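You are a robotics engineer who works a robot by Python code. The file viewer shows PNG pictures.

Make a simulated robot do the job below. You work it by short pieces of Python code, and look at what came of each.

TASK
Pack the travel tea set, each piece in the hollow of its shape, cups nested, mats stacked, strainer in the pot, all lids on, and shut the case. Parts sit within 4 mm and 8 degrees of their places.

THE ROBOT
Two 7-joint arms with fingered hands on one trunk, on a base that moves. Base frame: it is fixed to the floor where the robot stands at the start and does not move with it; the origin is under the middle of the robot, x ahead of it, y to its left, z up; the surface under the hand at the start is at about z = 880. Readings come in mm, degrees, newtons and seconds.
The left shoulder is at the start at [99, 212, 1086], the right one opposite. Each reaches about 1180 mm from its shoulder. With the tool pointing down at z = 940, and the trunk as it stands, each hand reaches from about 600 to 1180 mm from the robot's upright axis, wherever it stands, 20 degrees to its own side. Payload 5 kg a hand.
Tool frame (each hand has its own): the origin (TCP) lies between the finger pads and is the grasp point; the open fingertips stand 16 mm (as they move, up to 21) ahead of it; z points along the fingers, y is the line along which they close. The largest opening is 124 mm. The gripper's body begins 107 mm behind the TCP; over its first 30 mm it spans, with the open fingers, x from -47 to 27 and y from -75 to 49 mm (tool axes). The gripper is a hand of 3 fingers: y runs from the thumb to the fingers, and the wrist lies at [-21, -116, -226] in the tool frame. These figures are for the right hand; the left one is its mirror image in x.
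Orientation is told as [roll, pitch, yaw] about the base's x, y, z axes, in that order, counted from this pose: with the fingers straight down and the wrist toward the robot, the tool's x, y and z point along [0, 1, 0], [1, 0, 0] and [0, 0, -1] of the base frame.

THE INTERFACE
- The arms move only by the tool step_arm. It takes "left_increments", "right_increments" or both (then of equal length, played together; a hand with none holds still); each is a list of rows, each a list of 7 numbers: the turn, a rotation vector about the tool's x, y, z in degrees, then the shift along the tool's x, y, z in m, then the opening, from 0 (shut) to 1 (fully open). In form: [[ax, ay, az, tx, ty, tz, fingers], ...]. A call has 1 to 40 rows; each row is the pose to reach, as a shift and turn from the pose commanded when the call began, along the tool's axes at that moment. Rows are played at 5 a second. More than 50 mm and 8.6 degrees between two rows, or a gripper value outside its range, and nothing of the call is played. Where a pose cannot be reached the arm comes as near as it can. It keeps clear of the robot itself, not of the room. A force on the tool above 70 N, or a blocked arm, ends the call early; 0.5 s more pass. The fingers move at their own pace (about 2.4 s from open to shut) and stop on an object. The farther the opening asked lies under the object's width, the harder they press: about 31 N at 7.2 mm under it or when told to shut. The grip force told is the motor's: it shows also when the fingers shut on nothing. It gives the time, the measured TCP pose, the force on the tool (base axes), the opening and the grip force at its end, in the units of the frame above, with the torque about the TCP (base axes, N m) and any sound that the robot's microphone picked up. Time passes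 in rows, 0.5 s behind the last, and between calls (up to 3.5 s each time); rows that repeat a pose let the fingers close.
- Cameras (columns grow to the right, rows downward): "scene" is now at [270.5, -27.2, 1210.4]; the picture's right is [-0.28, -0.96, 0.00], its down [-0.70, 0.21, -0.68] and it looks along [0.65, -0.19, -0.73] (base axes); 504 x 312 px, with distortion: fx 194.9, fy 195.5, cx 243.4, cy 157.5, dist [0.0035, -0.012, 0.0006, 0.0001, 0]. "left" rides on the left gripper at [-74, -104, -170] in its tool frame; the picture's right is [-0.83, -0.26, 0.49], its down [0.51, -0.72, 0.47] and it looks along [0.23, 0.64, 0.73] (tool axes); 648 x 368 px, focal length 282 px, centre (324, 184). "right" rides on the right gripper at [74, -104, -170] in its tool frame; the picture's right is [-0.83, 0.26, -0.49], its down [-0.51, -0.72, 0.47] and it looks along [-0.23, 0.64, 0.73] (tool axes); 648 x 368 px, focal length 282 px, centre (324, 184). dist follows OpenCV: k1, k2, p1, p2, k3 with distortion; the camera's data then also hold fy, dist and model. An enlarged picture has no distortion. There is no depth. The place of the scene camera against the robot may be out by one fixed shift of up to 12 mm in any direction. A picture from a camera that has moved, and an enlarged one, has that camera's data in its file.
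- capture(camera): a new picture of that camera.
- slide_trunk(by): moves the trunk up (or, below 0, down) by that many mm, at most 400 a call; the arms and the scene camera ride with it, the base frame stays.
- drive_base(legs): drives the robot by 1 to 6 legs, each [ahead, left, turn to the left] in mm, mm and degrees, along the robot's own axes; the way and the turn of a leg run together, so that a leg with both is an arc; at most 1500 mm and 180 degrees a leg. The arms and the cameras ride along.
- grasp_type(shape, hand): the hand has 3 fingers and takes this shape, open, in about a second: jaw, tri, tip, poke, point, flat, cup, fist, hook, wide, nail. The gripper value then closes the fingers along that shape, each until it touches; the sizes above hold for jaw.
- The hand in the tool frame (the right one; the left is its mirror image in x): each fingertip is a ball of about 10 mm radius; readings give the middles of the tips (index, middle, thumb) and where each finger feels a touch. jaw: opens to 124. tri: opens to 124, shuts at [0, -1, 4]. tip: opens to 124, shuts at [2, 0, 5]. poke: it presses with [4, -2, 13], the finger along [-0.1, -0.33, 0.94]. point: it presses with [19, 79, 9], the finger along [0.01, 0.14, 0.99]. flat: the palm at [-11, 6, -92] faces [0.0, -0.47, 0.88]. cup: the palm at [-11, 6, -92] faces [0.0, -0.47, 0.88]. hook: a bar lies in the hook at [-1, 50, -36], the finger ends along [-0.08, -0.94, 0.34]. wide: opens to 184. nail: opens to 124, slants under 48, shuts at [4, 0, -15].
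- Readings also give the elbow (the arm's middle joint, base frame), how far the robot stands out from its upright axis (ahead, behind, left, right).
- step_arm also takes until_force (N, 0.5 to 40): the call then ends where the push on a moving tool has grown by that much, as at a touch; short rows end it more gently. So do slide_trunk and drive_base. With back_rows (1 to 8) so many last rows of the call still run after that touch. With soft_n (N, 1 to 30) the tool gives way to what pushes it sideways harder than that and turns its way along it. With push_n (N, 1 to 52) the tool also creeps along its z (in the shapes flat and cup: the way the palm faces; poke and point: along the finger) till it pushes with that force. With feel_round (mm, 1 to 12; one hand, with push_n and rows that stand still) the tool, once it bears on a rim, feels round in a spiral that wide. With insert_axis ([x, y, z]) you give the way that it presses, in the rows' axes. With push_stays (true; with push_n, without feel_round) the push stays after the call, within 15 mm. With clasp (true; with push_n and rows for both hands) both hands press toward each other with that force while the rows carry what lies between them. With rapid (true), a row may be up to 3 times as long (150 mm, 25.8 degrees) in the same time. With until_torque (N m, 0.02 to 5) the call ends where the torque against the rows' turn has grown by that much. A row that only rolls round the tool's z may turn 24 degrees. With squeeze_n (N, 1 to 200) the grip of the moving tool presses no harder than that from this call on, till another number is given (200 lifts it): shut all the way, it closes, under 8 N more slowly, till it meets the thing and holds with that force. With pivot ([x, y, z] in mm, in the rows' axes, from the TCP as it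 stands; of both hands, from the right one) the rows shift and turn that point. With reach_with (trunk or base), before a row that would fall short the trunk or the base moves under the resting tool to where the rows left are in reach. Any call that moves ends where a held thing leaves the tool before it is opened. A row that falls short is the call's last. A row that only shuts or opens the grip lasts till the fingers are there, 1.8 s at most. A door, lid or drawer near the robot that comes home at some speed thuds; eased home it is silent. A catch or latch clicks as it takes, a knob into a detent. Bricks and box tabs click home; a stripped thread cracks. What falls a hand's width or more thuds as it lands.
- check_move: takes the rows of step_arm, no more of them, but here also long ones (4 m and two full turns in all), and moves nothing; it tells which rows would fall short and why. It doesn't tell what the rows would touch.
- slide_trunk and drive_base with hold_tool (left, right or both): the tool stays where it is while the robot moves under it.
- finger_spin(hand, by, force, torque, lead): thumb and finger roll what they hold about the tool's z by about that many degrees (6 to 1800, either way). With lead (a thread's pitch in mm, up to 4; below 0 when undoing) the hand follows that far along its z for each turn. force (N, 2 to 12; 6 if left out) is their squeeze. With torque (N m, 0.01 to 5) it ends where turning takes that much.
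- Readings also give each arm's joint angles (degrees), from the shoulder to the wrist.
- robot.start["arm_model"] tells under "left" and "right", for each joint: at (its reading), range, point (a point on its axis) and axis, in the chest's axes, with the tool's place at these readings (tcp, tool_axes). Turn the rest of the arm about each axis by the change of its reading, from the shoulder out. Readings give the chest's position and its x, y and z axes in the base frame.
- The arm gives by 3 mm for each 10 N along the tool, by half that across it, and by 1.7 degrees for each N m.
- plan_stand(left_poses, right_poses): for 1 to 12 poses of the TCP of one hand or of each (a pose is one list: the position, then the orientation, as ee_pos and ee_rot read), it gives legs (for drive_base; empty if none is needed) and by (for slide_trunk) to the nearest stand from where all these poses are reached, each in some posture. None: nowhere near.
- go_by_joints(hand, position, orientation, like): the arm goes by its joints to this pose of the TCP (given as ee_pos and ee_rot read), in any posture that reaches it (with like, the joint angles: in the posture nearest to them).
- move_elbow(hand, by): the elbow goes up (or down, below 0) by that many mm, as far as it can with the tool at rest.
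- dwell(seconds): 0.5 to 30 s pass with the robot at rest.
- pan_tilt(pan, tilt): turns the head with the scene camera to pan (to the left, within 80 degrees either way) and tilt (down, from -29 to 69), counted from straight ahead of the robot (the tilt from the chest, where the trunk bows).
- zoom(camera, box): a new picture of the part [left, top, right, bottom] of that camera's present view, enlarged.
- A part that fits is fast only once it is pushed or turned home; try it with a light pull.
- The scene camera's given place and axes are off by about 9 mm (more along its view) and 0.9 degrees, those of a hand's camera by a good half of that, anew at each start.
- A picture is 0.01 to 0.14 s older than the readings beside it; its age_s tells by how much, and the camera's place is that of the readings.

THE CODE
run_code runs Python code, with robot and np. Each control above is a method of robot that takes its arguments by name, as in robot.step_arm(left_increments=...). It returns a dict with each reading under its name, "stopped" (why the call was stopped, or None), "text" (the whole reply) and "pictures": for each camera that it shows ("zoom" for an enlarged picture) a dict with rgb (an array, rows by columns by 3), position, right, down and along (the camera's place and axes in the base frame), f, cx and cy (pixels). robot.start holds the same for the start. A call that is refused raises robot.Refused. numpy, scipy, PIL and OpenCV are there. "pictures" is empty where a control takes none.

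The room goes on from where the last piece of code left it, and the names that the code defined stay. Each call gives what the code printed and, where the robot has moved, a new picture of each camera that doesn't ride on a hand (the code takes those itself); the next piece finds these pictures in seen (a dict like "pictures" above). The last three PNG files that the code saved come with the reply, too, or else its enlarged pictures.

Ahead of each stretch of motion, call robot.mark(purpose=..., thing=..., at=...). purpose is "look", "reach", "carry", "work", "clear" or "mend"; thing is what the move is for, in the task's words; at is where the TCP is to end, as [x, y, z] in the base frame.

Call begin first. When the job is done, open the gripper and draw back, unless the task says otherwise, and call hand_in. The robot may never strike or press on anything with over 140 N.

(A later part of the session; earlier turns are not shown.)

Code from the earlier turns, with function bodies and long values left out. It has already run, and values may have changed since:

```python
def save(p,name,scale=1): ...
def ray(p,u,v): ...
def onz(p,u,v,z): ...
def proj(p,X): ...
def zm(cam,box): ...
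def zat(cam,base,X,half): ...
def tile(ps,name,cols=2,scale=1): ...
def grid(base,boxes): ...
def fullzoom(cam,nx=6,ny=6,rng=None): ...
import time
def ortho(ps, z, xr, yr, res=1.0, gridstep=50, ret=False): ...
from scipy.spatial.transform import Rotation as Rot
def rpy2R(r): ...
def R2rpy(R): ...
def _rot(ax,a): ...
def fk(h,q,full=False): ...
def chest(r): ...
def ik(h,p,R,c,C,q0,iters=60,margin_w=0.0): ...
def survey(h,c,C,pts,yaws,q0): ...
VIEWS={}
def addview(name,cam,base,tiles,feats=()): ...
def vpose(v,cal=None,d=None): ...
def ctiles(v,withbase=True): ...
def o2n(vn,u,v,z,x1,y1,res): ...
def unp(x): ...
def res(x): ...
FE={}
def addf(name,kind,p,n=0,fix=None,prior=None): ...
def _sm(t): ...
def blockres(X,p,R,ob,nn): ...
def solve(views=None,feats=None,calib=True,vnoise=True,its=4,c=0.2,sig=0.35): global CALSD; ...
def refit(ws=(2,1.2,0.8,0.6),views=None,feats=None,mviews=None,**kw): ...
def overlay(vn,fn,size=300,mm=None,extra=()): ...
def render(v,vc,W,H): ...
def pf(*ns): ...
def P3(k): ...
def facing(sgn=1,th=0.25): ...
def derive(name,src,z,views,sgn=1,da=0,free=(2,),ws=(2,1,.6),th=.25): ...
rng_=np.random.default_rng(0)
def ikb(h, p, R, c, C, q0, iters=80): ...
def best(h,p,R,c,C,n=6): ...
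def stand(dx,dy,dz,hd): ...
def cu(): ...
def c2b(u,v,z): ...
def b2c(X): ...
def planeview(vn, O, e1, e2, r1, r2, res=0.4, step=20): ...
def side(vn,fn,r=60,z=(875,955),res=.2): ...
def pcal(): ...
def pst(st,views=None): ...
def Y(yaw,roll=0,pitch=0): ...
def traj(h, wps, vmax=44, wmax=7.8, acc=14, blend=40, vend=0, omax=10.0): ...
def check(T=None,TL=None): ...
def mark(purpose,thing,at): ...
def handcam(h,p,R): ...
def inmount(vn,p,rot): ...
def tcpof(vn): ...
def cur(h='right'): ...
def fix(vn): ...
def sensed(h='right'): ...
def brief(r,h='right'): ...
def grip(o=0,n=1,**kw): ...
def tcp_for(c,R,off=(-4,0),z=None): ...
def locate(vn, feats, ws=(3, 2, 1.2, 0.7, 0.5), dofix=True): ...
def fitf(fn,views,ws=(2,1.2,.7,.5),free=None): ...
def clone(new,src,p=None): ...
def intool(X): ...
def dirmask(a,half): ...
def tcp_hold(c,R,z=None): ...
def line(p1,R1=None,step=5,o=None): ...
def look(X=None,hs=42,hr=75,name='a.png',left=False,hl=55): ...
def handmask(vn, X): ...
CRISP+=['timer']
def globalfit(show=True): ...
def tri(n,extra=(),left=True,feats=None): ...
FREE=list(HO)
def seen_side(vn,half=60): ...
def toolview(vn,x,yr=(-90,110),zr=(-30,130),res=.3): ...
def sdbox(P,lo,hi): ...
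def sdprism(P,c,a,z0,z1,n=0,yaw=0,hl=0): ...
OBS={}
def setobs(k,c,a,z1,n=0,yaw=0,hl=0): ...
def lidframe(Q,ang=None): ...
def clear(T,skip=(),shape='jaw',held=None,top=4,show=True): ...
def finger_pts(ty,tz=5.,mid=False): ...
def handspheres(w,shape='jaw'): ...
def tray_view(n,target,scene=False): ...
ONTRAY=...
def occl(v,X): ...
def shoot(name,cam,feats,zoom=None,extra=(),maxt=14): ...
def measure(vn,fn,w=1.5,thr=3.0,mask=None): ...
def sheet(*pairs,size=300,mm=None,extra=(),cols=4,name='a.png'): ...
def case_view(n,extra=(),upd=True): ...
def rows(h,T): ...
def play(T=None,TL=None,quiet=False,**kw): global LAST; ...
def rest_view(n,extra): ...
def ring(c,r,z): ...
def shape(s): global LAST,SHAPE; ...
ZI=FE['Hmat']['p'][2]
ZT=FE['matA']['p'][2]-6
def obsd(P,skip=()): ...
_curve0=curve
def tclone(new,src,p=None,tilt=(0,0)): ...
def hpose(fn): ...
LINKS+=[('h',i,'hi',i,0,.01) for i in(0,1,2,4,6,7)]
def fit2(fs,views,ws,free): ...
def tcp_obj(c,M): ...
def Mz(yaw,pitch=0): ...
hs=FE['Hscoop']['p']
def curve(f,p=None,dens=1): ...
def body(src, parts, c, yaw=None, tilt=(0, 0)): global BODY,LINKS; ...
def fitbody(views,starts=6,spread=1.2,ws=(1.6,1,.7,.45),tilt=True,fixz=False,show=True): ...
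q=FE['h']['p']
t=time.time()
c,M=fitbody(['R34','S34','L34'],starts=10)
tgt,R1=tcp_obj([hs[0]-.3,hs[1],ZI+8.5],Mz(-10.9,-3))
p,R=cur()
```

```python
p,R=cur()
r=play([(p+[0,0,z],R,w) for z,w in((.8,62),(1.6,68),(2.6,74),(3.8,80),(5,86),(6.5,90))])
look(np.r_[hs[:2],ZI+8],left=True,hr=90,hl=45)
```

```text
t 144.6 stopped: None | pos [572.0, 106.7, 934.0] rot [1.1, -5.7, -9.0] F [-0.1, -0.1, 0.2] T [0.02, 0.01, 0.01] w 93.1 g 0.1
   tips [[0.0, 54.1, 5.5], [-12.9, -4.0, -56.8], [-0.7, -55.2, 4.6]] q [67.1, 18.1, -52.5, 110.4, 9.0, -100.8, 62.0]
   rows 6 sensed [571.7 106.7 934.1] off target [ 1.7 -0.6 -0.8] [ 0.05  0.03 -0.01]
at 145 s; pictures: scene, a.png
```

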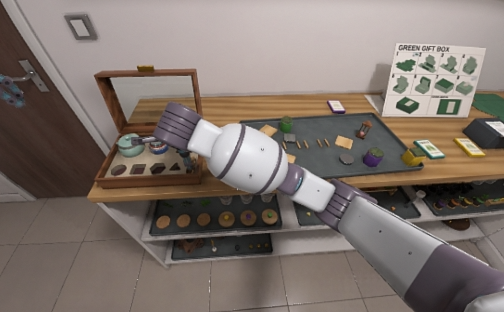

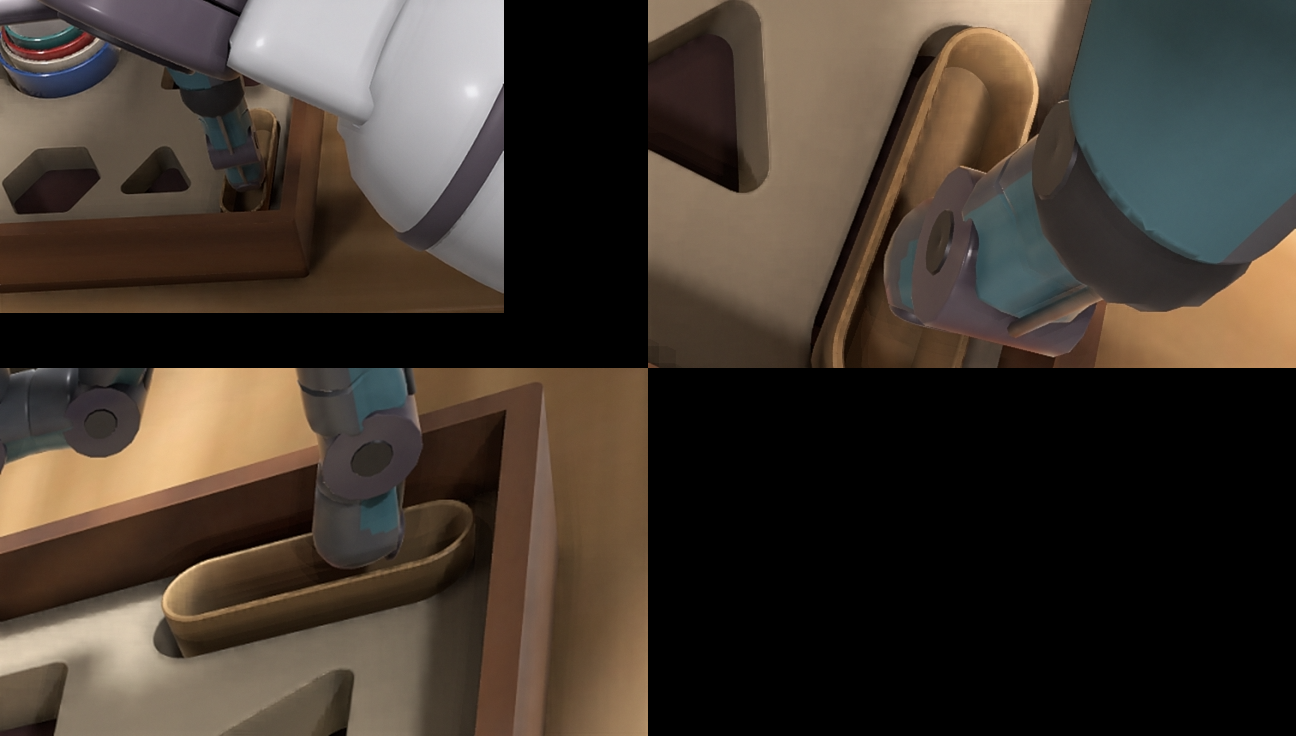

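```python
case_view(35,extra=ring(hs,44,ZI)+ring(hs,44,ZI+12))
body('scout',[(12.2,-.4,None),(10.5,0,None)],[hs[0]-2,hs[1],ZI+10],-10.9)
c,M=fitbody(['R35','S35','L35'],starts=10); print('offset u,v',b2c(c)-b2c(hs[:3]))
addf('blk','rect',[hs[0],hs[1],ZI-8,27,-10.9,11.5]); FE['blk']['mask']={'*':lambda X,N,p:((N[:,0]>.7)|((N[:,1]>.7)&(p[1]<200))|((N[:,1]<-.7)&(p[1]>200))|((N[:,0]<-.7)&(p[1]>200)))&(X[:,0]>500)}
fitf('blk',['S2','S3','S0','L2','L29'],ws=(3,2,1.5,1,.6),free=(0,1,2,3,5))
tile([overlay('R35','b#0',440,mm=52,extra=['Hscoop']),overlay('L35','b#0',440,mm=52,extra=['Hscoop']),overlay('S2','blk',440,mm=52),overlay('L29','blk',440,mm=52)],'a.png',4)
```

```text
S35 [ 0.   -0.   -0.   -0.07  0.09  0.07] Hround:72/0.04 Hsq:72/0.05 Hhex:78/0.04 Htri:69/0.04
L35 [ 0.01  0.01 -0.01 -0.15 -0.03  0.09] Hround:59/0.03 Hmat:68/0.04 Hsq:72/0.01 Hhex:78/0.03 Htri:69/0.04
R35 [ 0.04  0.01 -0.03  0.35 -0.19 -0.23] Hmat:65/0.05 Hsq:57/0.02 Hhex:78/0.02 Htri:69/0.03
fix R35 [571.68 106.56 934.68] [ 1.2  -5.61 -8.93] was off by [ 1.75 -0.7  -0.18] [0.07 0.03 0.04]
  score 189 [529.96 112.58 917.71  12.2  -11.43  27.03  -0.68   0.09]
  score 189 [529.94 112.61 917.74  12.2  -11.49  27.03  -0.7    0.16]
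  score 189 [529.95 112.61 917.74  12.2  -11.5   27.03  -0.7    0.17]
    {'R35#0': (44, 0.07), 'R35#1': (51, 0.08), 'S35#0': (35, 0.46), 'S35#1': (43, 0.29), 'L35#0': (56, 0.03), 'L35#1': (53, 0.05)}
offset u,v [-2.81640909 -0.7567611  10.37982677]
blk       [533.2 113.4 898.9  27.  -10.9  11.9] [0.1 0.1 0.2 0.1 0.  0.2]
     {'S2': (48, 0.06), 'S3': (48, 0.07), 'S0': (45, 0.04), 'L2': (57, 0.07), 'L29': (56, 0.09)}
at 145 s; pictures: a.png
```

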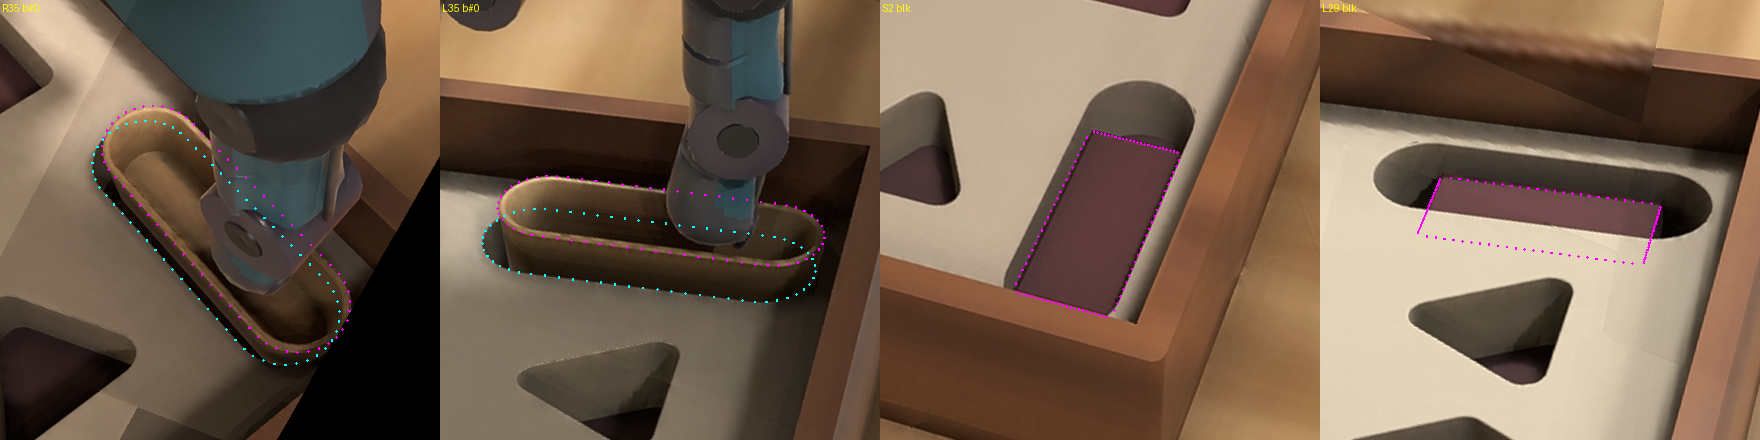

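```python
U,V=cu(); p,R=cur(); th=lambda p,w: p+R@np.array([0,-(w/2+10.5),3.9])
want=c+31.6*U; want[2]=917.5+5.2
q=p+(want-th(p,20)); print(q-p)
mark('work','scoop',q)
q0=q-5*U
r=play([(p+(q0-p)*a,R,w) for a,w in((.1,82),(.25,70),(.4,58),(.55,46),(.7,35),(.85,26),(1,20),(1,20))]+[(q0+U*d,R,20) for d in(2,3.7,5)])
case_view(36,extra=ring(hs,44,ZI)+ring(hs,44,ZI+12))
FE['b#0']['p'][:2]+=1.5*U[:2]
c,M=fitbody(['R36','L36'],starts=8); print('offset u,v',b2c(c)-b2c(hs[:3]))
sheet(('R36','b#0'),('L36','b#0'),size=440,mm=52,extra=['Hscoop'],cols=2)
```

```text
[ 9.06013222 -3.20231168 -6.09515884]
t 148.5 stopped: None | pos [580.1, 104.5, 928.9] rot [1.2, -5.5, -9.0] F [-0.1, 0.4, 0.1] T [0.0, 0.0, 0.02] w 18.4 g 0.1
   tips [[2.2, 19.3, 5.5], [-12.9, -4.0, -56.8], [0.4, -19.8, 3.1]] q [67.0, 18.2, -52.2, 109.1, 9.0, -99.4, 61.6]
   rows 11 sensed [580.3 104.  928.4] off target [-0.4  0.7 -0.1] [0.   0.06 0.  ]
S36 [ 0.   -0.   -0.   -0.09  0.08  0.11] Hround:72/0.04 Hsq:72/0.05 Hhex:78/0.04 Htri:69/0.05
L36 [ 0.01  0.   -0.01 -0.05  0.03  0.09] Hround:59/0.03 Hmat:65/0.04 Hsq:72/0.03 Hhex:78/0.03 Htri:69/0.05
R36 [ 0.02  0.02  0.02  0.31 -0.53 -0.33] Hmat:56/0.05 Hsq:47/0.02 Hhex:78/0.02 Htri:69/0.03
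fix R36 [580.69 103.77 928.93] [ 1.19 -5.61 -8.91] was off by [-0.06  0.41  0.34] [-0.01  0.    0.02]
  score 76 [531.95 112.57 916.27  12.2  -12.    27.03  -4.76   1.06]
  score 74 [532.08 111.27 916.64  12.2  -13.37  27.03  -2.22   1.78]
  score 73 [530.22 111.2  915.92  12.2  -12.68  27.03  -0.53   0.69]
    {'R36#0': (29, 0.03), 'R36#1': (28, 0.07), 'L36#0': (35, 0.2), 'L36#1': (36, 0.35)}
offset u,v [-0.86282864 -0.38206378  8.94539514]
at 148 s; pictures: scene, a.png
```

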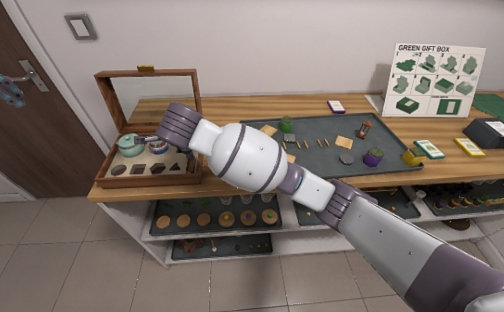

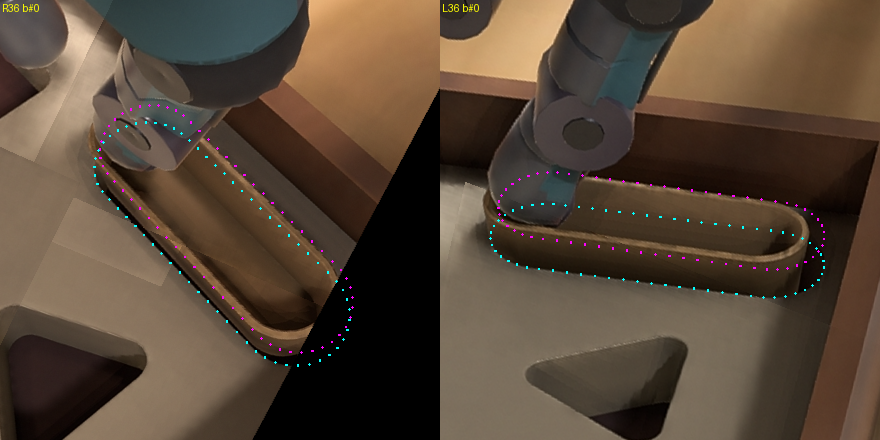

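```python
body('scout',[(12.2,-.4,None),(10.5,0,None)],np.r_[hs[:2]+2.8*U[:2],917.6],-10.9)
c,M=fitbody(['R36','L36','S36'],starts=8); print('offset u,v',b2c(c)-b2c(hs[:3]))
sheet(('R36','b#0'),('L36','b#0'),size=440,mm=52,extra=['Hscoop'],cols=2)
```

```text
score 175 [535.63 112.6  917.78  12.2  -12.31  27.03  -0.46   0.32]
  score 172 [535.62 112.59 917.76  12.2  -12.28  27.03  -0.44   0.3 ]
  score 170 [535.63 112.55 917.73  12.2  -12.18  27.03  -0.41   0.23]
    {'R36#0': (38, 0.17), 'R36#1': (37, 0.13), 'L36#0': (51, 0.02), 'L36#1': (48, 0.06), 'S36#0': (42, 0.32), 'S36#1': (40, 0.1)}
offset u,v [ 2.74401452  0.34866369 10.44732336]
at 148 s; pictures: a.png
```

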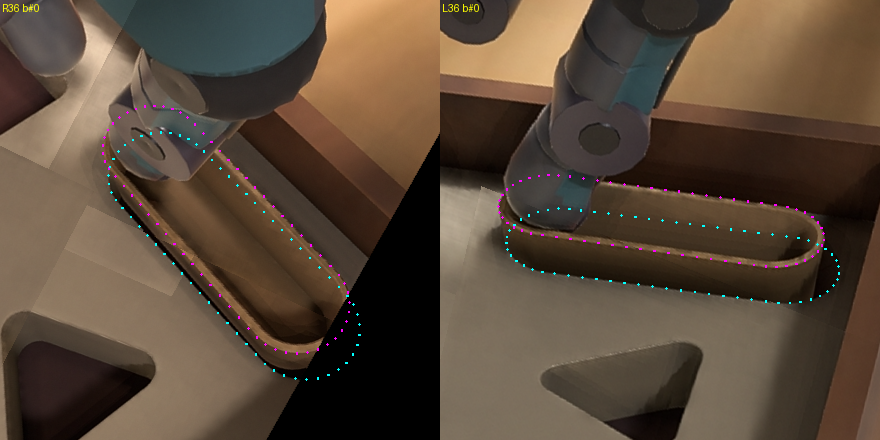

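```python
setobs('scoopC',c,12.2,917.7,0,-11,27); FREE.remove('Hscoop'); BUSY=[]
for k,o in(('cups',(34,928.4)),('cups2',(30.4,934.4)),('cups3',(27,940.4))): setobs(k,FE['Hcup']['p'],*o)
setobs('cups4',FE['Hcup']['p'],23.4,946)
hm=FE['Hmat']['p']
for y in(79,-11):
  for ox in(-12,-8,-4,0,4,8):
    R=Y(y); t=tcp_for(hm,R,(ox,-1),z=ZI+18.5); print(y,ox,end=' '); clear([(t,R,50),(t,R,58)],skip=('insert',),top=3)
for k,y in(('matA',-.7),('matB',49.8),('matC',45.6),('matD',35.4)):
    R=Y(y); t=tcp_for(FE[k]['p'],R,(-2,-1),z=ZT+18); print(k,end=' '); clear([(t,R,68)],skip=('tray',k),top=3)
ortho(ctiles('S3'),ZT,(400,760),(-330,-30),0.4,20).save('a.png')
```

```text
79 -12 clear: [('cups2', (-7.1, 1, [-14, 58, -6])), ('cups', (-6.5, 1, [-18, 58, -6])), ('cups4', (-3.9, 1, [-16, 63, -23]))]
79 -8 clear: [('cups2', (-6.7, 1, [-14, 58, -6])), ('cups', (-6.5, 1, [-14, 58, -6])), ('cups3', (-3.3, 1, [-14, 58, -6]))]
79 -4 clear: [('cups', (-6.4, 1, [-14, 58, -6])), ('cups2', (-5.8, 1, [-14, 58, -6])), ('cups3', (-2.4, 1, [-14, 58, -6]))]
79 0 clear: [('cups', (-6.0, 1, [-14, 58, -6])), ('cups2', (-4.4, 1, [-14, 58, -6])), ('cups3', (-1.0, 1, [-14, 58, -6]))]
79 4 clear: [('cups', (-4.9, 1, [-14, 58, -6])), ('cups2', (-2.7, 1, [-14, 58, -6])), ('cups3', (0.7, 1, [-14, 58, -6]))]
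79 8 clear: [('cups', (-3.3, 1, [-14, 58, -6])), ('cups2', (-0.7, 1, [-14, 58, -6])), ('wallR', (1.4, 1, [-2, -47, -10]))]
-11 -12 clear: [('lid', (-10.1, 1, [-14, 58, -6])), ('wallB', (-8.0, 0, [-18, 54, -6])), ('tray', (21.5, 1, [-5, -39, 17]))]
-11 -8 clear: [('lid', (-10.1, 1, [-14, 58, -6])), ('wallB', (-8.0, 0, [-18, 54, -6])), ('tray', (21.5, 1, [-5, -39, 17]))]
-11 -4 clear: [('lid', (-10.1, 1, [-14, 58, -6])), ('wallB', (-8.0, 0, [-18, 54, -6])), ('scoopC', (20.6, 1, [-2, -43, -3]))]
-11 0 clear: [('lid', (-10.1, 1, [-14, 58, -6])), ('wallB', (-8.0, 0, [-18, 54, -6])), ('scoopC', (17.6, 1, [-2, -43, -3]))]
-11 4 clear: [('lid', (-10.1, 1, [-14, 58, -6])), ('wallB', (-8.0, 0, [-18, 54, -6])), ('scoopC', (14.8, 1, [-2, -43, -3]))]
-11 8 clear: [('lid', (-10.1, 1, [-14, 58, -6])), ('wallB', (-8.0, 0, [-18, 54, -6])), ('scoopC', (12.3, 1, [-2, -43, -3]))]
matA clear: [('matB', (52.0, 0, [-16, 44, 5])), ('hexlid', (75.1, 0, [-18, 63, -7])), ('sqlid', (80.4, 0, [-16, 53, -1]))]
matB clear: [('matA', (20.5, 0, [11, 54, -9])), ('sqlid', (51.9, 0, [-18, 63, -7])), ('matD', (55.8, 0, [-16, 53, -1]))]
matC clear: [('ptin', (36.6, 0, [3, -55, -17])), ('timer', (46.7, 0, [-19, 71, -42])), ('rlid', (58.6, 0, [2, -44, 4]))]
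matD clear: [('sqlid', (17.5, 0, [-2, -48, -3])), ('gtin', (22.9, 0, [-3, -55, -17])), ('hexlid', (26.3, 0, [11, 54, -9]))]
at 148 s; pictures: a.png
```

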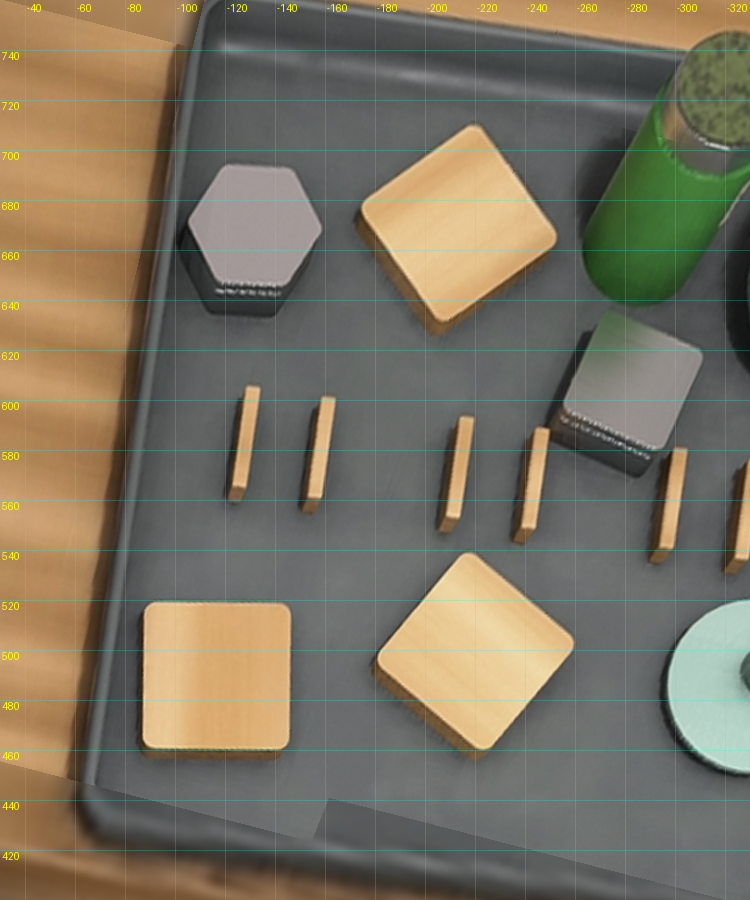

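```python
R=Y(79); t=tcp_for(hm,R,(0.3,-1),z=ZI+18); clear([(t,R,51),(t,R,58)],skip=('insert',),shape='tip',top=4)
def go_mat(k,yaw,n,pre):
    global GM
    R=Y(yaw,0,-1.2); g=tcp_for(FE[k]['p'],R,(0.3,-.7),z=ZT+17); GM=(g,R)
    T=traj('right',pre+[([g[0],g[1],968],R,68),([g[0],g[1],ZT+36],R,68)],blend=[14]+[45]*(len(pre)-1)+[25]); clear(T[2:],shape='tip'); check(T)
    mark('reach','mat',g); play(T)
    v=shoot('R%d'%n,'right',[f for f in ONTRAY if f in CRISP and np.linalg.norm(FE[f]['p'][:2]-g[:2])<230],zoom=3,maxt=8); locate('R%d'%n,v['feats'])
def touch_down():
    g,R=GM; return play(line(g-[0,0,3],R,step=4),until_force=2)
p,R=cur()
go_mat('matA',-.7,37,[(p-4*U+[0,0,45],None,None)])
r=touch_down()
look(cur()[0]-[0,0,15],hr=100)
```

```text
clear: [('cups', (-1.0, 1, [2, 49, -8])), ('wallR', (1.2, 1, [-2, -47, -10])), ('cups2', (1.2, 1, [2, 49, -8])), ('cups3', (4.6, 1, [2, 49, -8]))]
clear: [('tray', (16.3, 8, [-5, -45, 17])), ('matA', (16.9, 8, [5, -45, 17])), ('wallR', (23.1, 0, [-5, -21, 17])), ('scoopC', (36.9, 0, [5, -21, 17]))]
11 rows: every row is in reach
right fingertips at the last pose, as now bent (base frame): [[504.0, -113.0, 917.0], [480.0, -128.0, 978.0], [465.0, -115.0, 918.0]]
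t 151.1 stopped: None | pos [485.5, -115.9, 921.7] rot [0.1, -1.4, -1.1] F [0.3, -0.1, -0.6] T [0.02, 0.0, 0.04] w 64.6 g 0.2
   tips [[-0.5, 43.4, 5.3], [-14.0, -4.1, -55.9], [-1.3, -45.5, 3.0]] q [52.5, 45.8, -36.5, 127.9, 27.8, -89.9, 51.2]
   rows 11 sensed [ 485.3 -114.9  920.7] off target [-0.3  0.1 -0.8] [ 0.09 -0.16 -0.42]
R37 [ 0.03  0.01 -0.05  0.94 -0.18 -0.16] matA:53/0.03 hexlid:53/0.07
fix R37 [ 485.63 -114.98  920.98] [ 0.07 -1.35 -1.09] was off by [-0.02  0.04 -0.59] [ 0.07 -0.15 -0.39]
t 153.0 stopped: stopped in row 6 (right hand): the force on the tool changed by as much as was asked; the commanded pose now lies on the row's line, as far along as the tool got | pos [485.0, -114.1, 902.4] rot [0.2, -0.8, -0.7] F [-0.5, -0.4, 0.3] T [0.01, 0.0, -0.02] w 67.0 g 0.1
   tips [[-0.5, 43.4, 5.3], [-14.0, -4.1, -55.9], [0.7, -44.4, 3.3]] q [51.1, 45.7, -36.9, 126.9, 27.1, -87.9, 50.7]
    {'stopped in row 6 (right hand)': "the force on the tool changed by as much as was asked; the commanded pose now lies on the row's line, as far along as the tool got"}
   rows 6 sensed [ 485.4 -115.1  901.8] off target [-0.2 -0.1  2.3] [0.25 0.39 0.11]
at 153 s; pictures: scene, a.png
```

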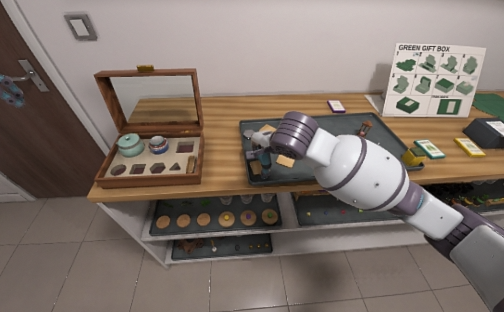

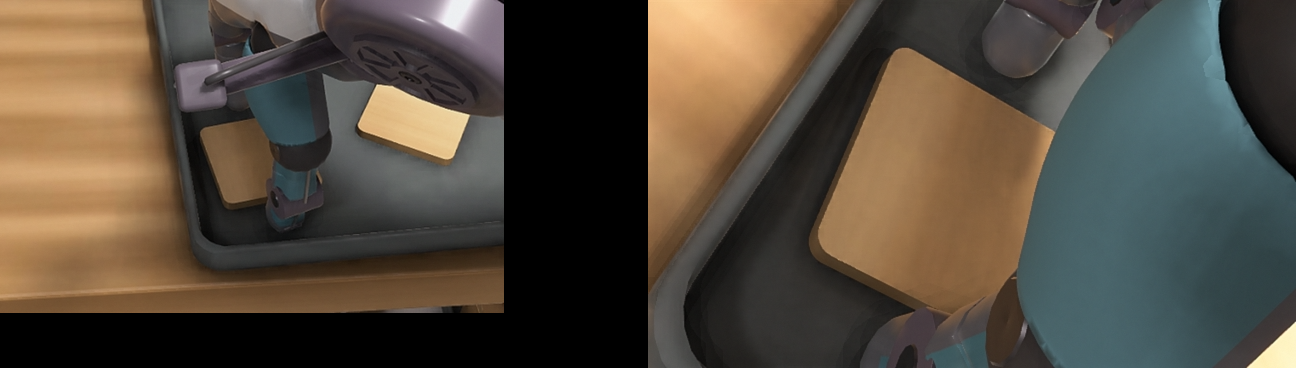

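```python
r=grip(0,2,squeeze_n=7,push_n=2)
look(cur()[0]-[0,0,15],hr=100)
```

```text
t 155.1 stopped: None | pos [485.5, -115.0, 904.7] rot [0.3, -1.1, -0.6] F [0.6, -0.8, 7.6] T [0.02, 0.13, 0.0] w 41.3 g 7.0
   tips [[1.3, 28.3, 5.1], [-13.3, -4.4, -67.0], [0.4, -30.5, 2.8]] q [51.2, 45.7, -36.8, 127.0, 27.1, -88.0, 50.7]
    {'left_mean force': [0.33, -0.17, -0.06], 'right_mean force': [-0.61, -0.35, 5.08], 'right_touch': [[-3.9, 28.0, 14.3], None, [-0.1, -30.0, 12.1]]}
   rows 2 sensed [ 485.8 -114.6  904.7] off target [0.4 0.5 2.8] [ 0.09 -0.23  0.01]
at 155 s; pictures: scene, a.png
```

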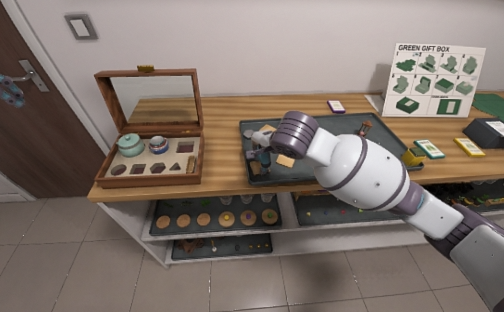

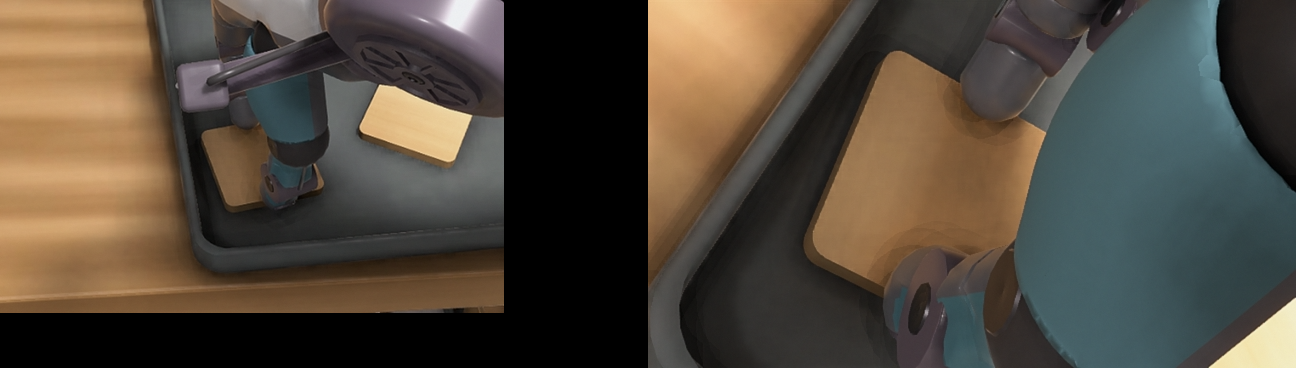

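```python
p,R=cur(); mark('carry','mat',[hm[0],hm[1],926])
r=play([(p+[0,0,z],R,0) for z in(2,6,13,20)])
look(cur()[0]-[0,0,22],hr=100)
```

```text
t 156.4 stopped: None | pos [485.9, -115.1, 921.4] rot [0.2, -1.0, -0.6] F [0.3, -0.2, 0.0] T [0.01, -0.01, 0.0] w 39.8 g 7.0
   tips [[1.0, 27.4, 4.3], [-13.5, -2.6, -70.8], [0.6, -29.0, 2.5]] q [52.5, 45.6, -36.1, 127.7, 28.5, -89.9, 50.5]
    {'right_touch': [[-5.3, 26.9, 13.8], None, [-7.2, -30.5, 14.0]]}
   rows 4 sensed [ 485.5 -114.9  921.7] off target [-0.2 -0.3 -3. ] [-0.13  0.09 -0.03]
at 156 s; pictures: scene, a.png
```

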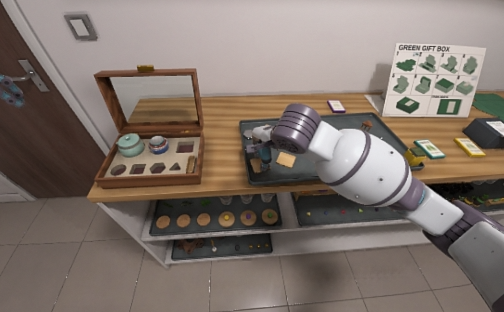

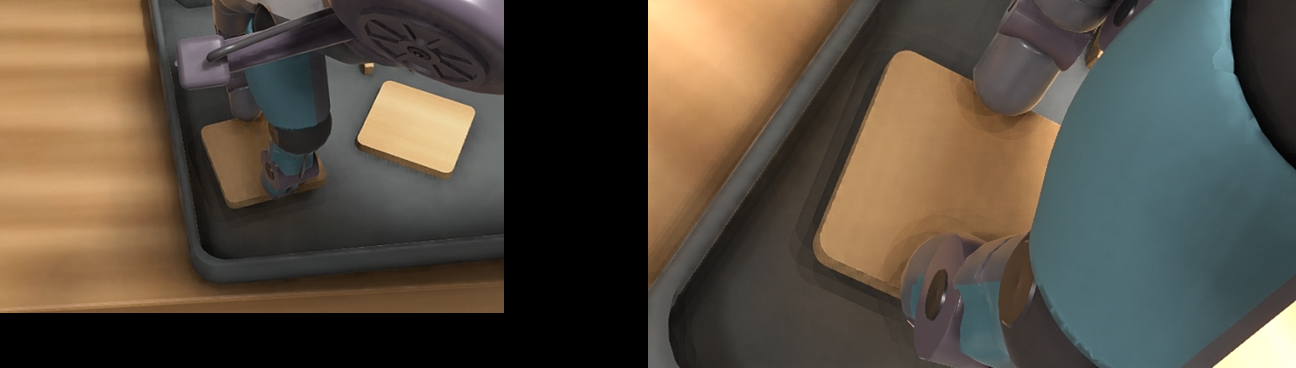

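```python
ONTRAY.remove('matA'); OBS.pop('matA')
def held_view(n,r=40,dz=-15,refs=None):
    p=cur()[0]; fs=[f for f in ONTRAY if f in CRISP and np.linalg.norm(FE[f]['p'][:2]-p[:2])<250]
    tri(n,left=False,feats=fs,extra=ring(p,r,p[2]+dz))
    for c in 'RS':
        vn=c+str(n)
        if VIEWS[vn]['feats']: locate(vn,VIEWS[vn]['feats'])
def mat_body(c,yaw,tilt=(0,0)): body('matA',[(29,0,None),(29,-6,facing(1,.5))],c,yaw,tilt)
held_view(38)
p,R=cur(); mat_body(p+R@[0,-1,13.5],-.7)
c,M=fitbody(['R38','S38'],starts=6,ws=(2.5,1.5,.8,.5)); HOLD=intool(c); HOLDR=R.T@M; print(HOLD)
sheet(('R38','b#0'),('S38','b#0'),size=500,mm=55,extra=['b#1'],cols=2)
```

```text
R38 [-0.   -0.02 -0.   -0.08 -0.11  0.15] hexlid:56/0.07
fix R38 [ 485.47 -114.71  921.7 ] [ 0.22 -0.91 -0.61] was off by [-0.06  0.22  0.02] [ 0.01  0.04 -0.  ]
S38 [-0.   -0.01 -0.   -0.07 -0.05  0.11] matB:47/0.02 hexlid:51/0.05
  score 65 [ 483.68 -114.7   908.31   29.     -0.14    5.21   -4.93   -0.27]
  score 63 [ 483.68 -114.7   908.32   29.     -0.12    5.21   -4.91   -0.27]
  score 58 [ 483.52 -114.58  908.56   29.     -0.53    5.21   -5.47   -0.24]
    {'R38#0': (34, 0.05), 'R38#1': (9, 0.04), 'S38#0': (24, 0.1), 'S38#1': (11, 0.08)}
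[-0.05768143 -2.00595558 13.36307636]
at 156 s; pictures: a.png
```

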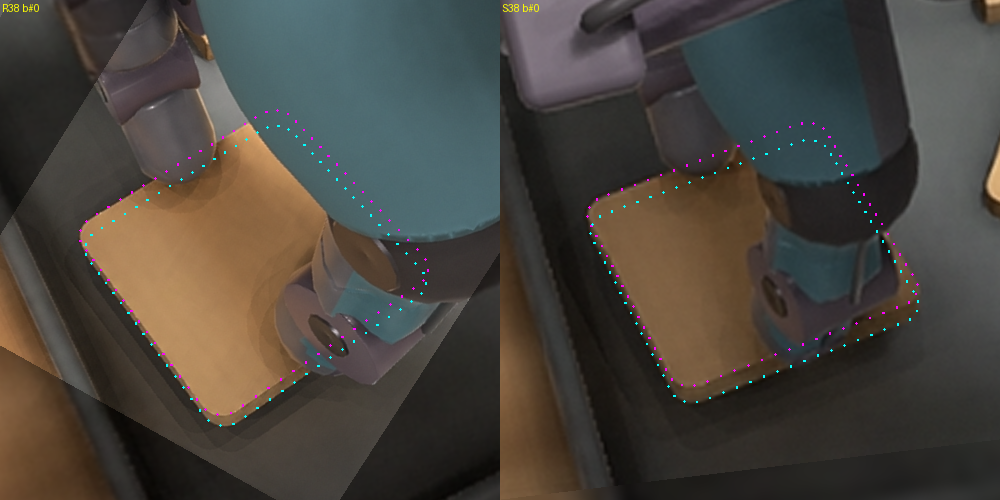

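```python
held_view(39); c,M=fitbody(['R39','S39'],starts=4,ws=(2,1.2,.8,.5)); p,R=cur(); HOLD=intool(c); HOLDR=R.T@M; print(HOLD)
```

```text
R39 [-0.01 -0.02 -0.   -0.08 -0.12  0.15] hexlid:55/0.07
fix R39 [ 485.47 -114.71  921.7 ] [ 0.22 -0.91 -0.61] was off by [ 0. -0. -0.] [ 0.  0. -0.]
S39 [-0.   -0.01 -0.01 -0.06 -0.05  0.12] matB:47/0.02 hexlid:51/0.04
  score 64 [ 483.66 -114.69  908.34   29.     -0.23    5.21   -5.04   -0.2 ]
  score 62 [ 483.6  -114.64  908.43   29.     -0.36    5.21   -5.22   -0.19]
  score 59 [ 479.25 -112.54  914.45   29.     -0.11    5.21   -4.76   -0.64]
    {'R39#0': (34, 0.04), 'R39#1': (9, 0.03), 'S39#0': (24, 0.12), 'S39#1': (11, 0.07)}
[-0.04584012 -2.02971128 13.33161501]
at 156 s; pictures: 852_zoom.png, 853_zoom.png, 856_zoom.png
```

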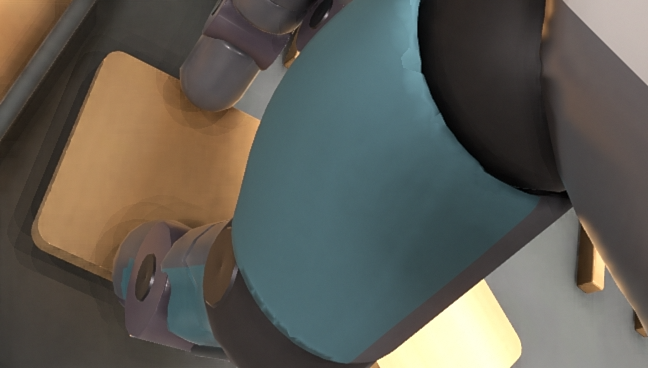

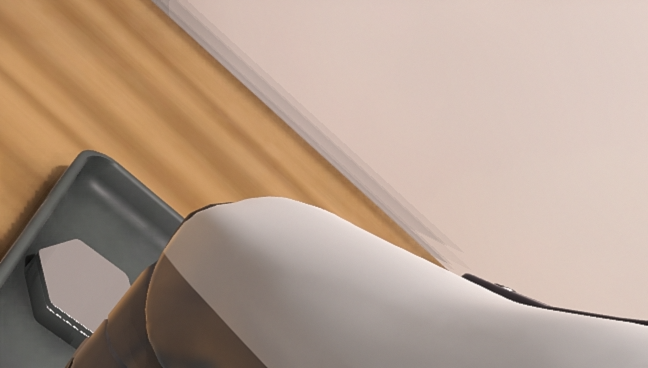

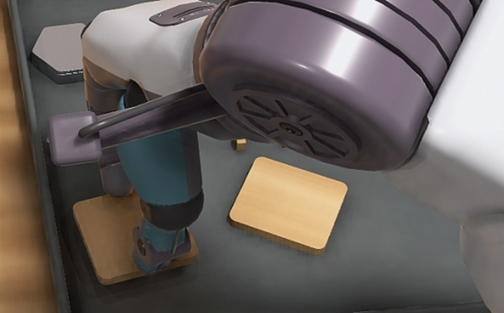

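```python
def near_yaw(y,target,period): return y+period*np.round((target-y)/period)
def mat_to_hover(n,zb=8,via=None):
    global c,M,HOLD,HOLDR
    p,R=cur(); M=R@HOLDR; y0=np.degrees(np.arctan2(M[1,0],M[0,0])); yh=R2rpy(R)[2]; ym=near_yaw(FE['Hmat']['p'][4],y0+79-yh,90)
    hov,R1=tcp_obj([hm[0],hm[1],ZI+6+zb],Mz(ym))
    T=traj('right',(via or [([p[0]+8,p[1]+12,962],None,None)])+[([hov[0]-4,hov[1]-3,968],R1,None),(hov,R1,None)],blend=[30]*len(via or [0])+[14],acc=9)
    clear(T[2:],held=42,shape='tip'); check(T); mark('carry','mat',hov-[0,0,zb]); play(T)
    return mat_measure(n)
def mat_measure(n):
    global c,M,HOLD,HOLDR,BUSY
    BUSY=['Hmat']; case_view(n,extra=ring(hm,42,ZI)+ring(hm,42,ZI+14)); p,R=cur(); M=R@HOLDR; yaw=np.degrees(np.arctan2(M[1,0],M[0,0])); t=Rot.from_matrix(M@Mz(yaw).T).as_rotvec(degrees=True)
    mat_body(p+R@HOLD,yaw,t[:2]); c,M=fitbody([x+str(n) for x in 'RSL'],starts=4,ws=(2,1.2,.8,.5)); HOLD=intool(c); HOLDR=R.T@M; print('hold',HOLD.round(2),'offset u,v,z',(b2c(c)-b2c(hm[:3])).round(2))
    sheet(*[(x+str(n),'b#0') for x in 'RSL'],size=480,mm=58,extra=['Hmat'],cols=3)
hm=FE['Hmat']['p']
mat_to_hover(40)
```

```text
clear: [('insert', (7.9, 14, [-5, -30, 17])), ('lid', (8.0, 14, [-15, -60, -165])), ('cups2', (9.2, 14, [2, 42, -7])), ('cups', (9.7, 14, [2, 42, -7]))]
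17 rows: every row is in reach
right fingertips at the last pose, as now bent (base frame): [[636.0, 154.0, 931.0], [650.0, 119.0, 1004.0], [626.0, 98.0, 932.0]]
t 160.1 stopped: None | pos [632.3, 127.1, 934.5] rot [5.1, -0.6, 78.6] F [0.2, 0.1, -0.1] T [0.02, 0.0, 0.01] w 39.4 g 7.0
   tips [[1.0, 27.4, 4.3], [-13.5, -2.6, -70.8], [0.6, -29.0, 2.5]] q [78.7, 17.7, -46.7, 78.7, 75.0, -80.7, -33.6]
    {'right_touch': [[-6.7, 27.2, 14.6], None, [-7.6, -32.0, 14.9]]}
   rows 17 sensed [631.6 128.1 934.6] off target [-1.   1.2  0. ] [-0.08 -0.09 -0.05]
S40 [ 0.01 -0.   -0.01 -0.19  0.07  0.24] Hround:72/0.05 Hsq:72/0.04 Hhex:78/0.04 Htri:69/0.03
L40 [ 0.01 -0.01  0.    0.06 -0.04  0.05] Hround:59/0.03 Hsq:72/0.02 Hhex:78/0.02 Htri:69/0.02
R40 [ 0.01  0.01 -0.03  0.18  1.43 -0.77] Hround:72/0.06 Hsq:72/0.04 Hhex:78/0.02 Htri:69/0.03
fix R40 [631.63 127.15 934.66] [ 5.15 -0.59 78.65] was off by [-0.98  0.19  0.03] [-0.08 -0.09 -0.02]
  score 141 [630.24 125.65 920.42  29.    79.24   5.21  -0.2   -2.07]
  score 141 [630.24 125.64 920.42  29.    79.23   5.21  -0.21  -2.06]
  score 140 [630.24 125.64 920.42  29.    79.23   5.21  -0.2   -2.06]
    {'R40#0': (34, 0.08), 'R40#1': (9, 0.05), 'S40#0': (48, 0.07), 'S40#1': (19, 0.09), 'L40#0': (41, 0.06), 'L40#1': (19, 0.06)}
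hold [-0.21 -1.89 14.26] offset u,v,z [-0.89  0.14 13.09]
at 160 s; pictures: scene, a.png
```

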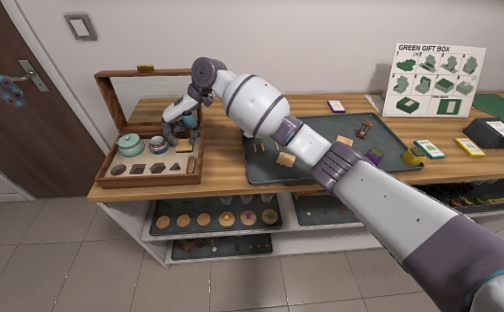

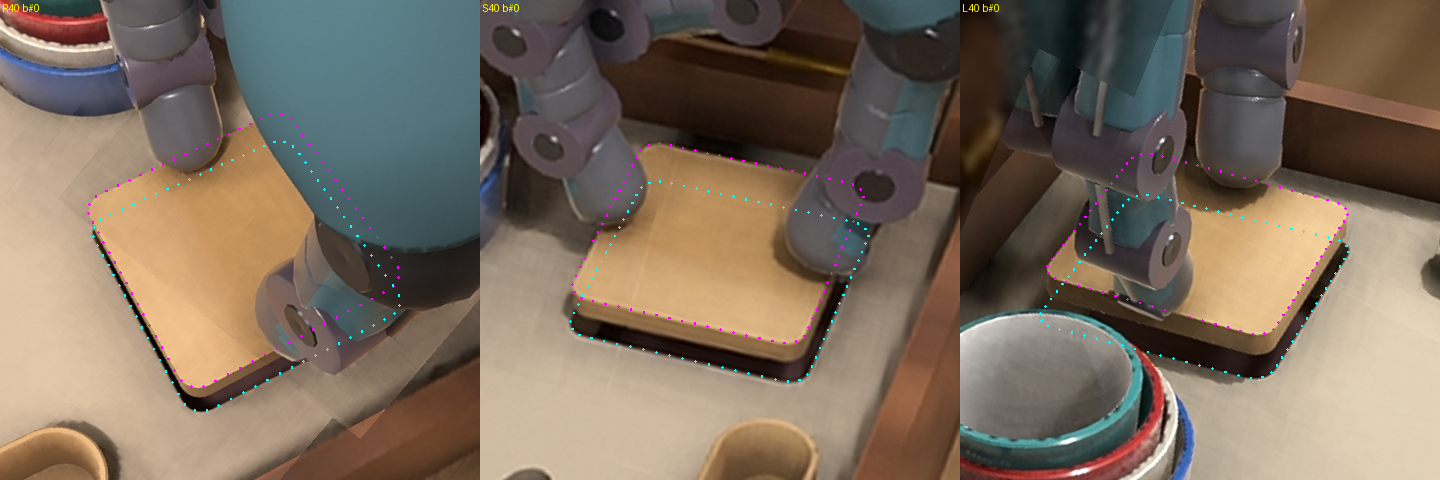

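```python
def mat_down(n,top=2.0,level=0.0):
    p,R=cur(); yaw=np.degrees(np.arctan2(M[1,0],M[0,0])); ym=near_yaw(FE['Hmat']['p'][4],yaw,90); t=Rot.from_matrix(M@Mz(yaw).T).as_rotvec()
    M1=Rot.from_rotvec(t*(1-level)).as_matrix()@Mz(ym); tgt,R1=tcp_obj([hm[0],hm[1],ZI+top],M1)
    r=play(line(tgt,R1,step=2.5),until_force=1.5); mat_measure(n); return r
r=mat_down(41)
```

```text
t 162.0 stopped: stopped in row 5 (right hand): the force on the tool changed by as much as was asked; the commanded pose now lies on the row's line, as far along as the tool got | pos [633.6, 124.6, 922.9] rot [5.1, -0.5, 78.6] F [0.1, 0.6, 1.1] T [-0.02, -0.02, 0.02] w 39.3 g 6.6
   tips [[1.0, 27.4, 4.3], [-13.5, -2.6, -70.8], [0.6, -29.0, 2.5]] q [78.5, 18.0, -47.6, 78.1, 75.3, -79.5, -34.3]
    {'right_touch': [[-5.4, 26.8, 13.6], None, [-7.2, -31.1, 14.2]], 'stopped in row 5 (right hand)': "the force on the tool changed by as much as was asked; the commanded pose now lies on the row's line, as far along as the tool got"}
   rows 5 sensed [633.8 126.3 923.1] off target [ 1.3 -0.5 -0.5] [-0.1  -0.02  0.1 ]
S41 [ 0.01 -0.   -0.01 -0.17  0.09  0.21] Hround:72/0.05 Hsq:72/0.05 Hhex:78/0.03 Htri:69/0.03
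L41 [ 0.01 -0.01  0.01  0.   -0.08  0.08] Hround:59/0.03 Hsq:72/0.03 Hhex:78/0.02 Htri:69/0.02
R41 [ 0.02 -0.01  0.01 -0.84  0.74 -1.2 ] Hround:72/0.07 Hsq:72/0.04 Hhex:78/0.02 Htri:69/0.03
fix R41 [632.96 125.93 923.4 ] [ 5.14 -0.52 78.65] was off by [-0.82 -0.4   0.28] [0.02 0.02 0.02]
  score 49 [632.61 123.29 910.34  29.    80.41   5.21  -1.44  -2.67]
  score 45 [631.18 124.29 909.11  29.    79.79   5.21   1.84  -3.07]
  score 45 [633.41 123.85 910.24  29.    82.41   5.21  -0.31  -1.39]
    {'R41#0': (28, 0.32), 'S41#0': (41, 0.26), 'S41#1': (18, 0.61), 'L41#0': (33, 0.31)}
hold [-1.35 -2.77 12.96] offset u,v,z [ 1.89 -1.72  3.01]
at 162 s; pictures: scene, a.png
```

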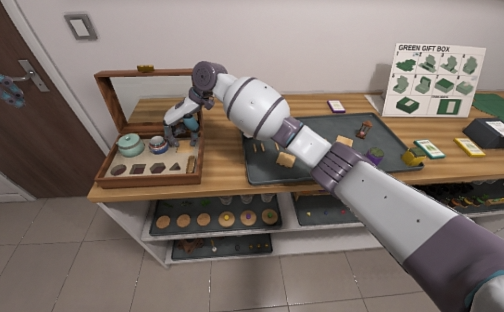

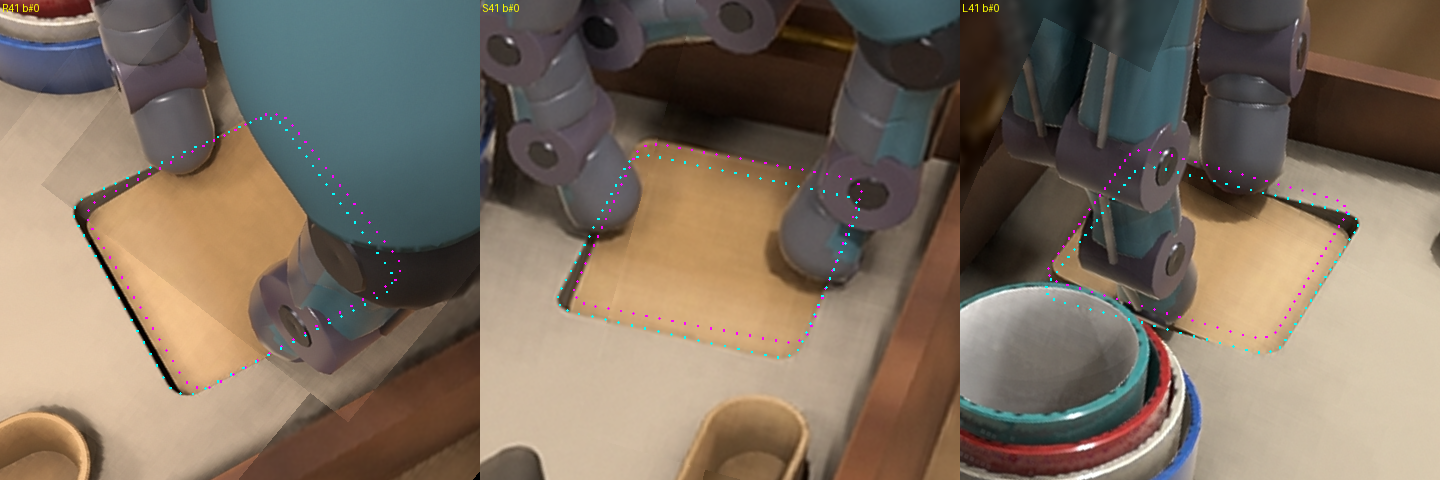

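```python
p,R=cur()
body('matA',[(29,0,None)],[hm[0]+.3,hm[1],ZI+1.5],79,(-1.5,-8))
c,M=fitbody(['R41','S41','L41'],starts=10,spread=1.5,ws=(2,1.2,.8,.5)); print('offset u,v,z',(b2c(c)-b2c(hm[:3])).round(2))
X=curve(FE['b#0'])[0]; Q=b2c(X)-b2c(hm[:3]); print('back top edge',Q[Q[:,0].argmax()].round(1),'front top edge',Q[Q[:,0].argmin()].round(1))
sheet(*[(x+'41','b#0') for x in 'RSL'],size=480,mm=48,cols=3)
```

```text
score 82 [631.37 124.49 908.02  29.    79.18   5.21  -1.74 -11.34]
  score 82 [631.37 124.5  908.01  29.    79.14   5.21  -1.77 -11.35]
  score 82 [631.37 124.49 908.01  29.    79.16   5.21  -1.78 -11.38]
    {'R41#0': (32, 0.05), 'S41#0': (40, 0.11), 'L41#0': (36, 0.1)}
offset u,v,z [ 0.45 -0.78  0.69]
back top edge [ 29.  -22.9   6.3] front top edge [-28.1  21.4  -4.9]
at 162 s; pictures: a.png
```

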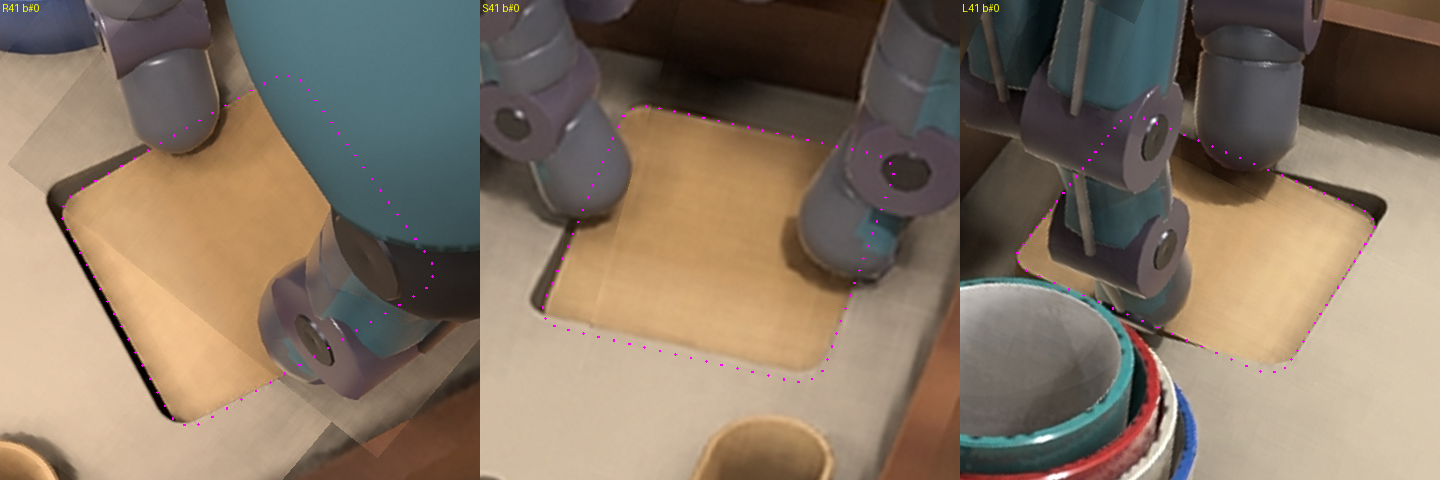

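```python
p,R=cur(); q=p-2.0*U+0.5*V
r=play([(p-1.2*U+[0,0,.3],R,0),(q+[0,0,.3],R,0),(q+[0,0,.3],R,0)],quiet=True)
mark('clear','mat',q+[0,0,30])
r=play([(q+[0,0,.3],R,46),(q+[0,0,.6],R,52),(q+[0,0,3],R,54),(q+[0,0,12],R,55),(q+[0,0,26],R,56)])
look(hm[:3],left=True,hr=110,hl=45)
```

```text
t 165.5 stopped: None | pos [631.9, 127.6, 949.5] rot [5.0, -0.6, 78.6] F [-0.5, -0.4, 0.3] T [0.01, 0.02, -0.01] w 54.9 g 0.1
   tips [[-0.2, 38.7, 4.9], [-12.9, -3.2, -56.7], [-1.7, -39.0, 3.3]] q [79.8, 18.1, -47.1, 79.2, 75.7, -81.1, -32.7]
   rows 5 sensed [631.4 127.6 949.5] off target [0.4 0.8 0.1] [ 0.02 -0.08 -0.05]
at 165 s; pictures: scene, a.png
```

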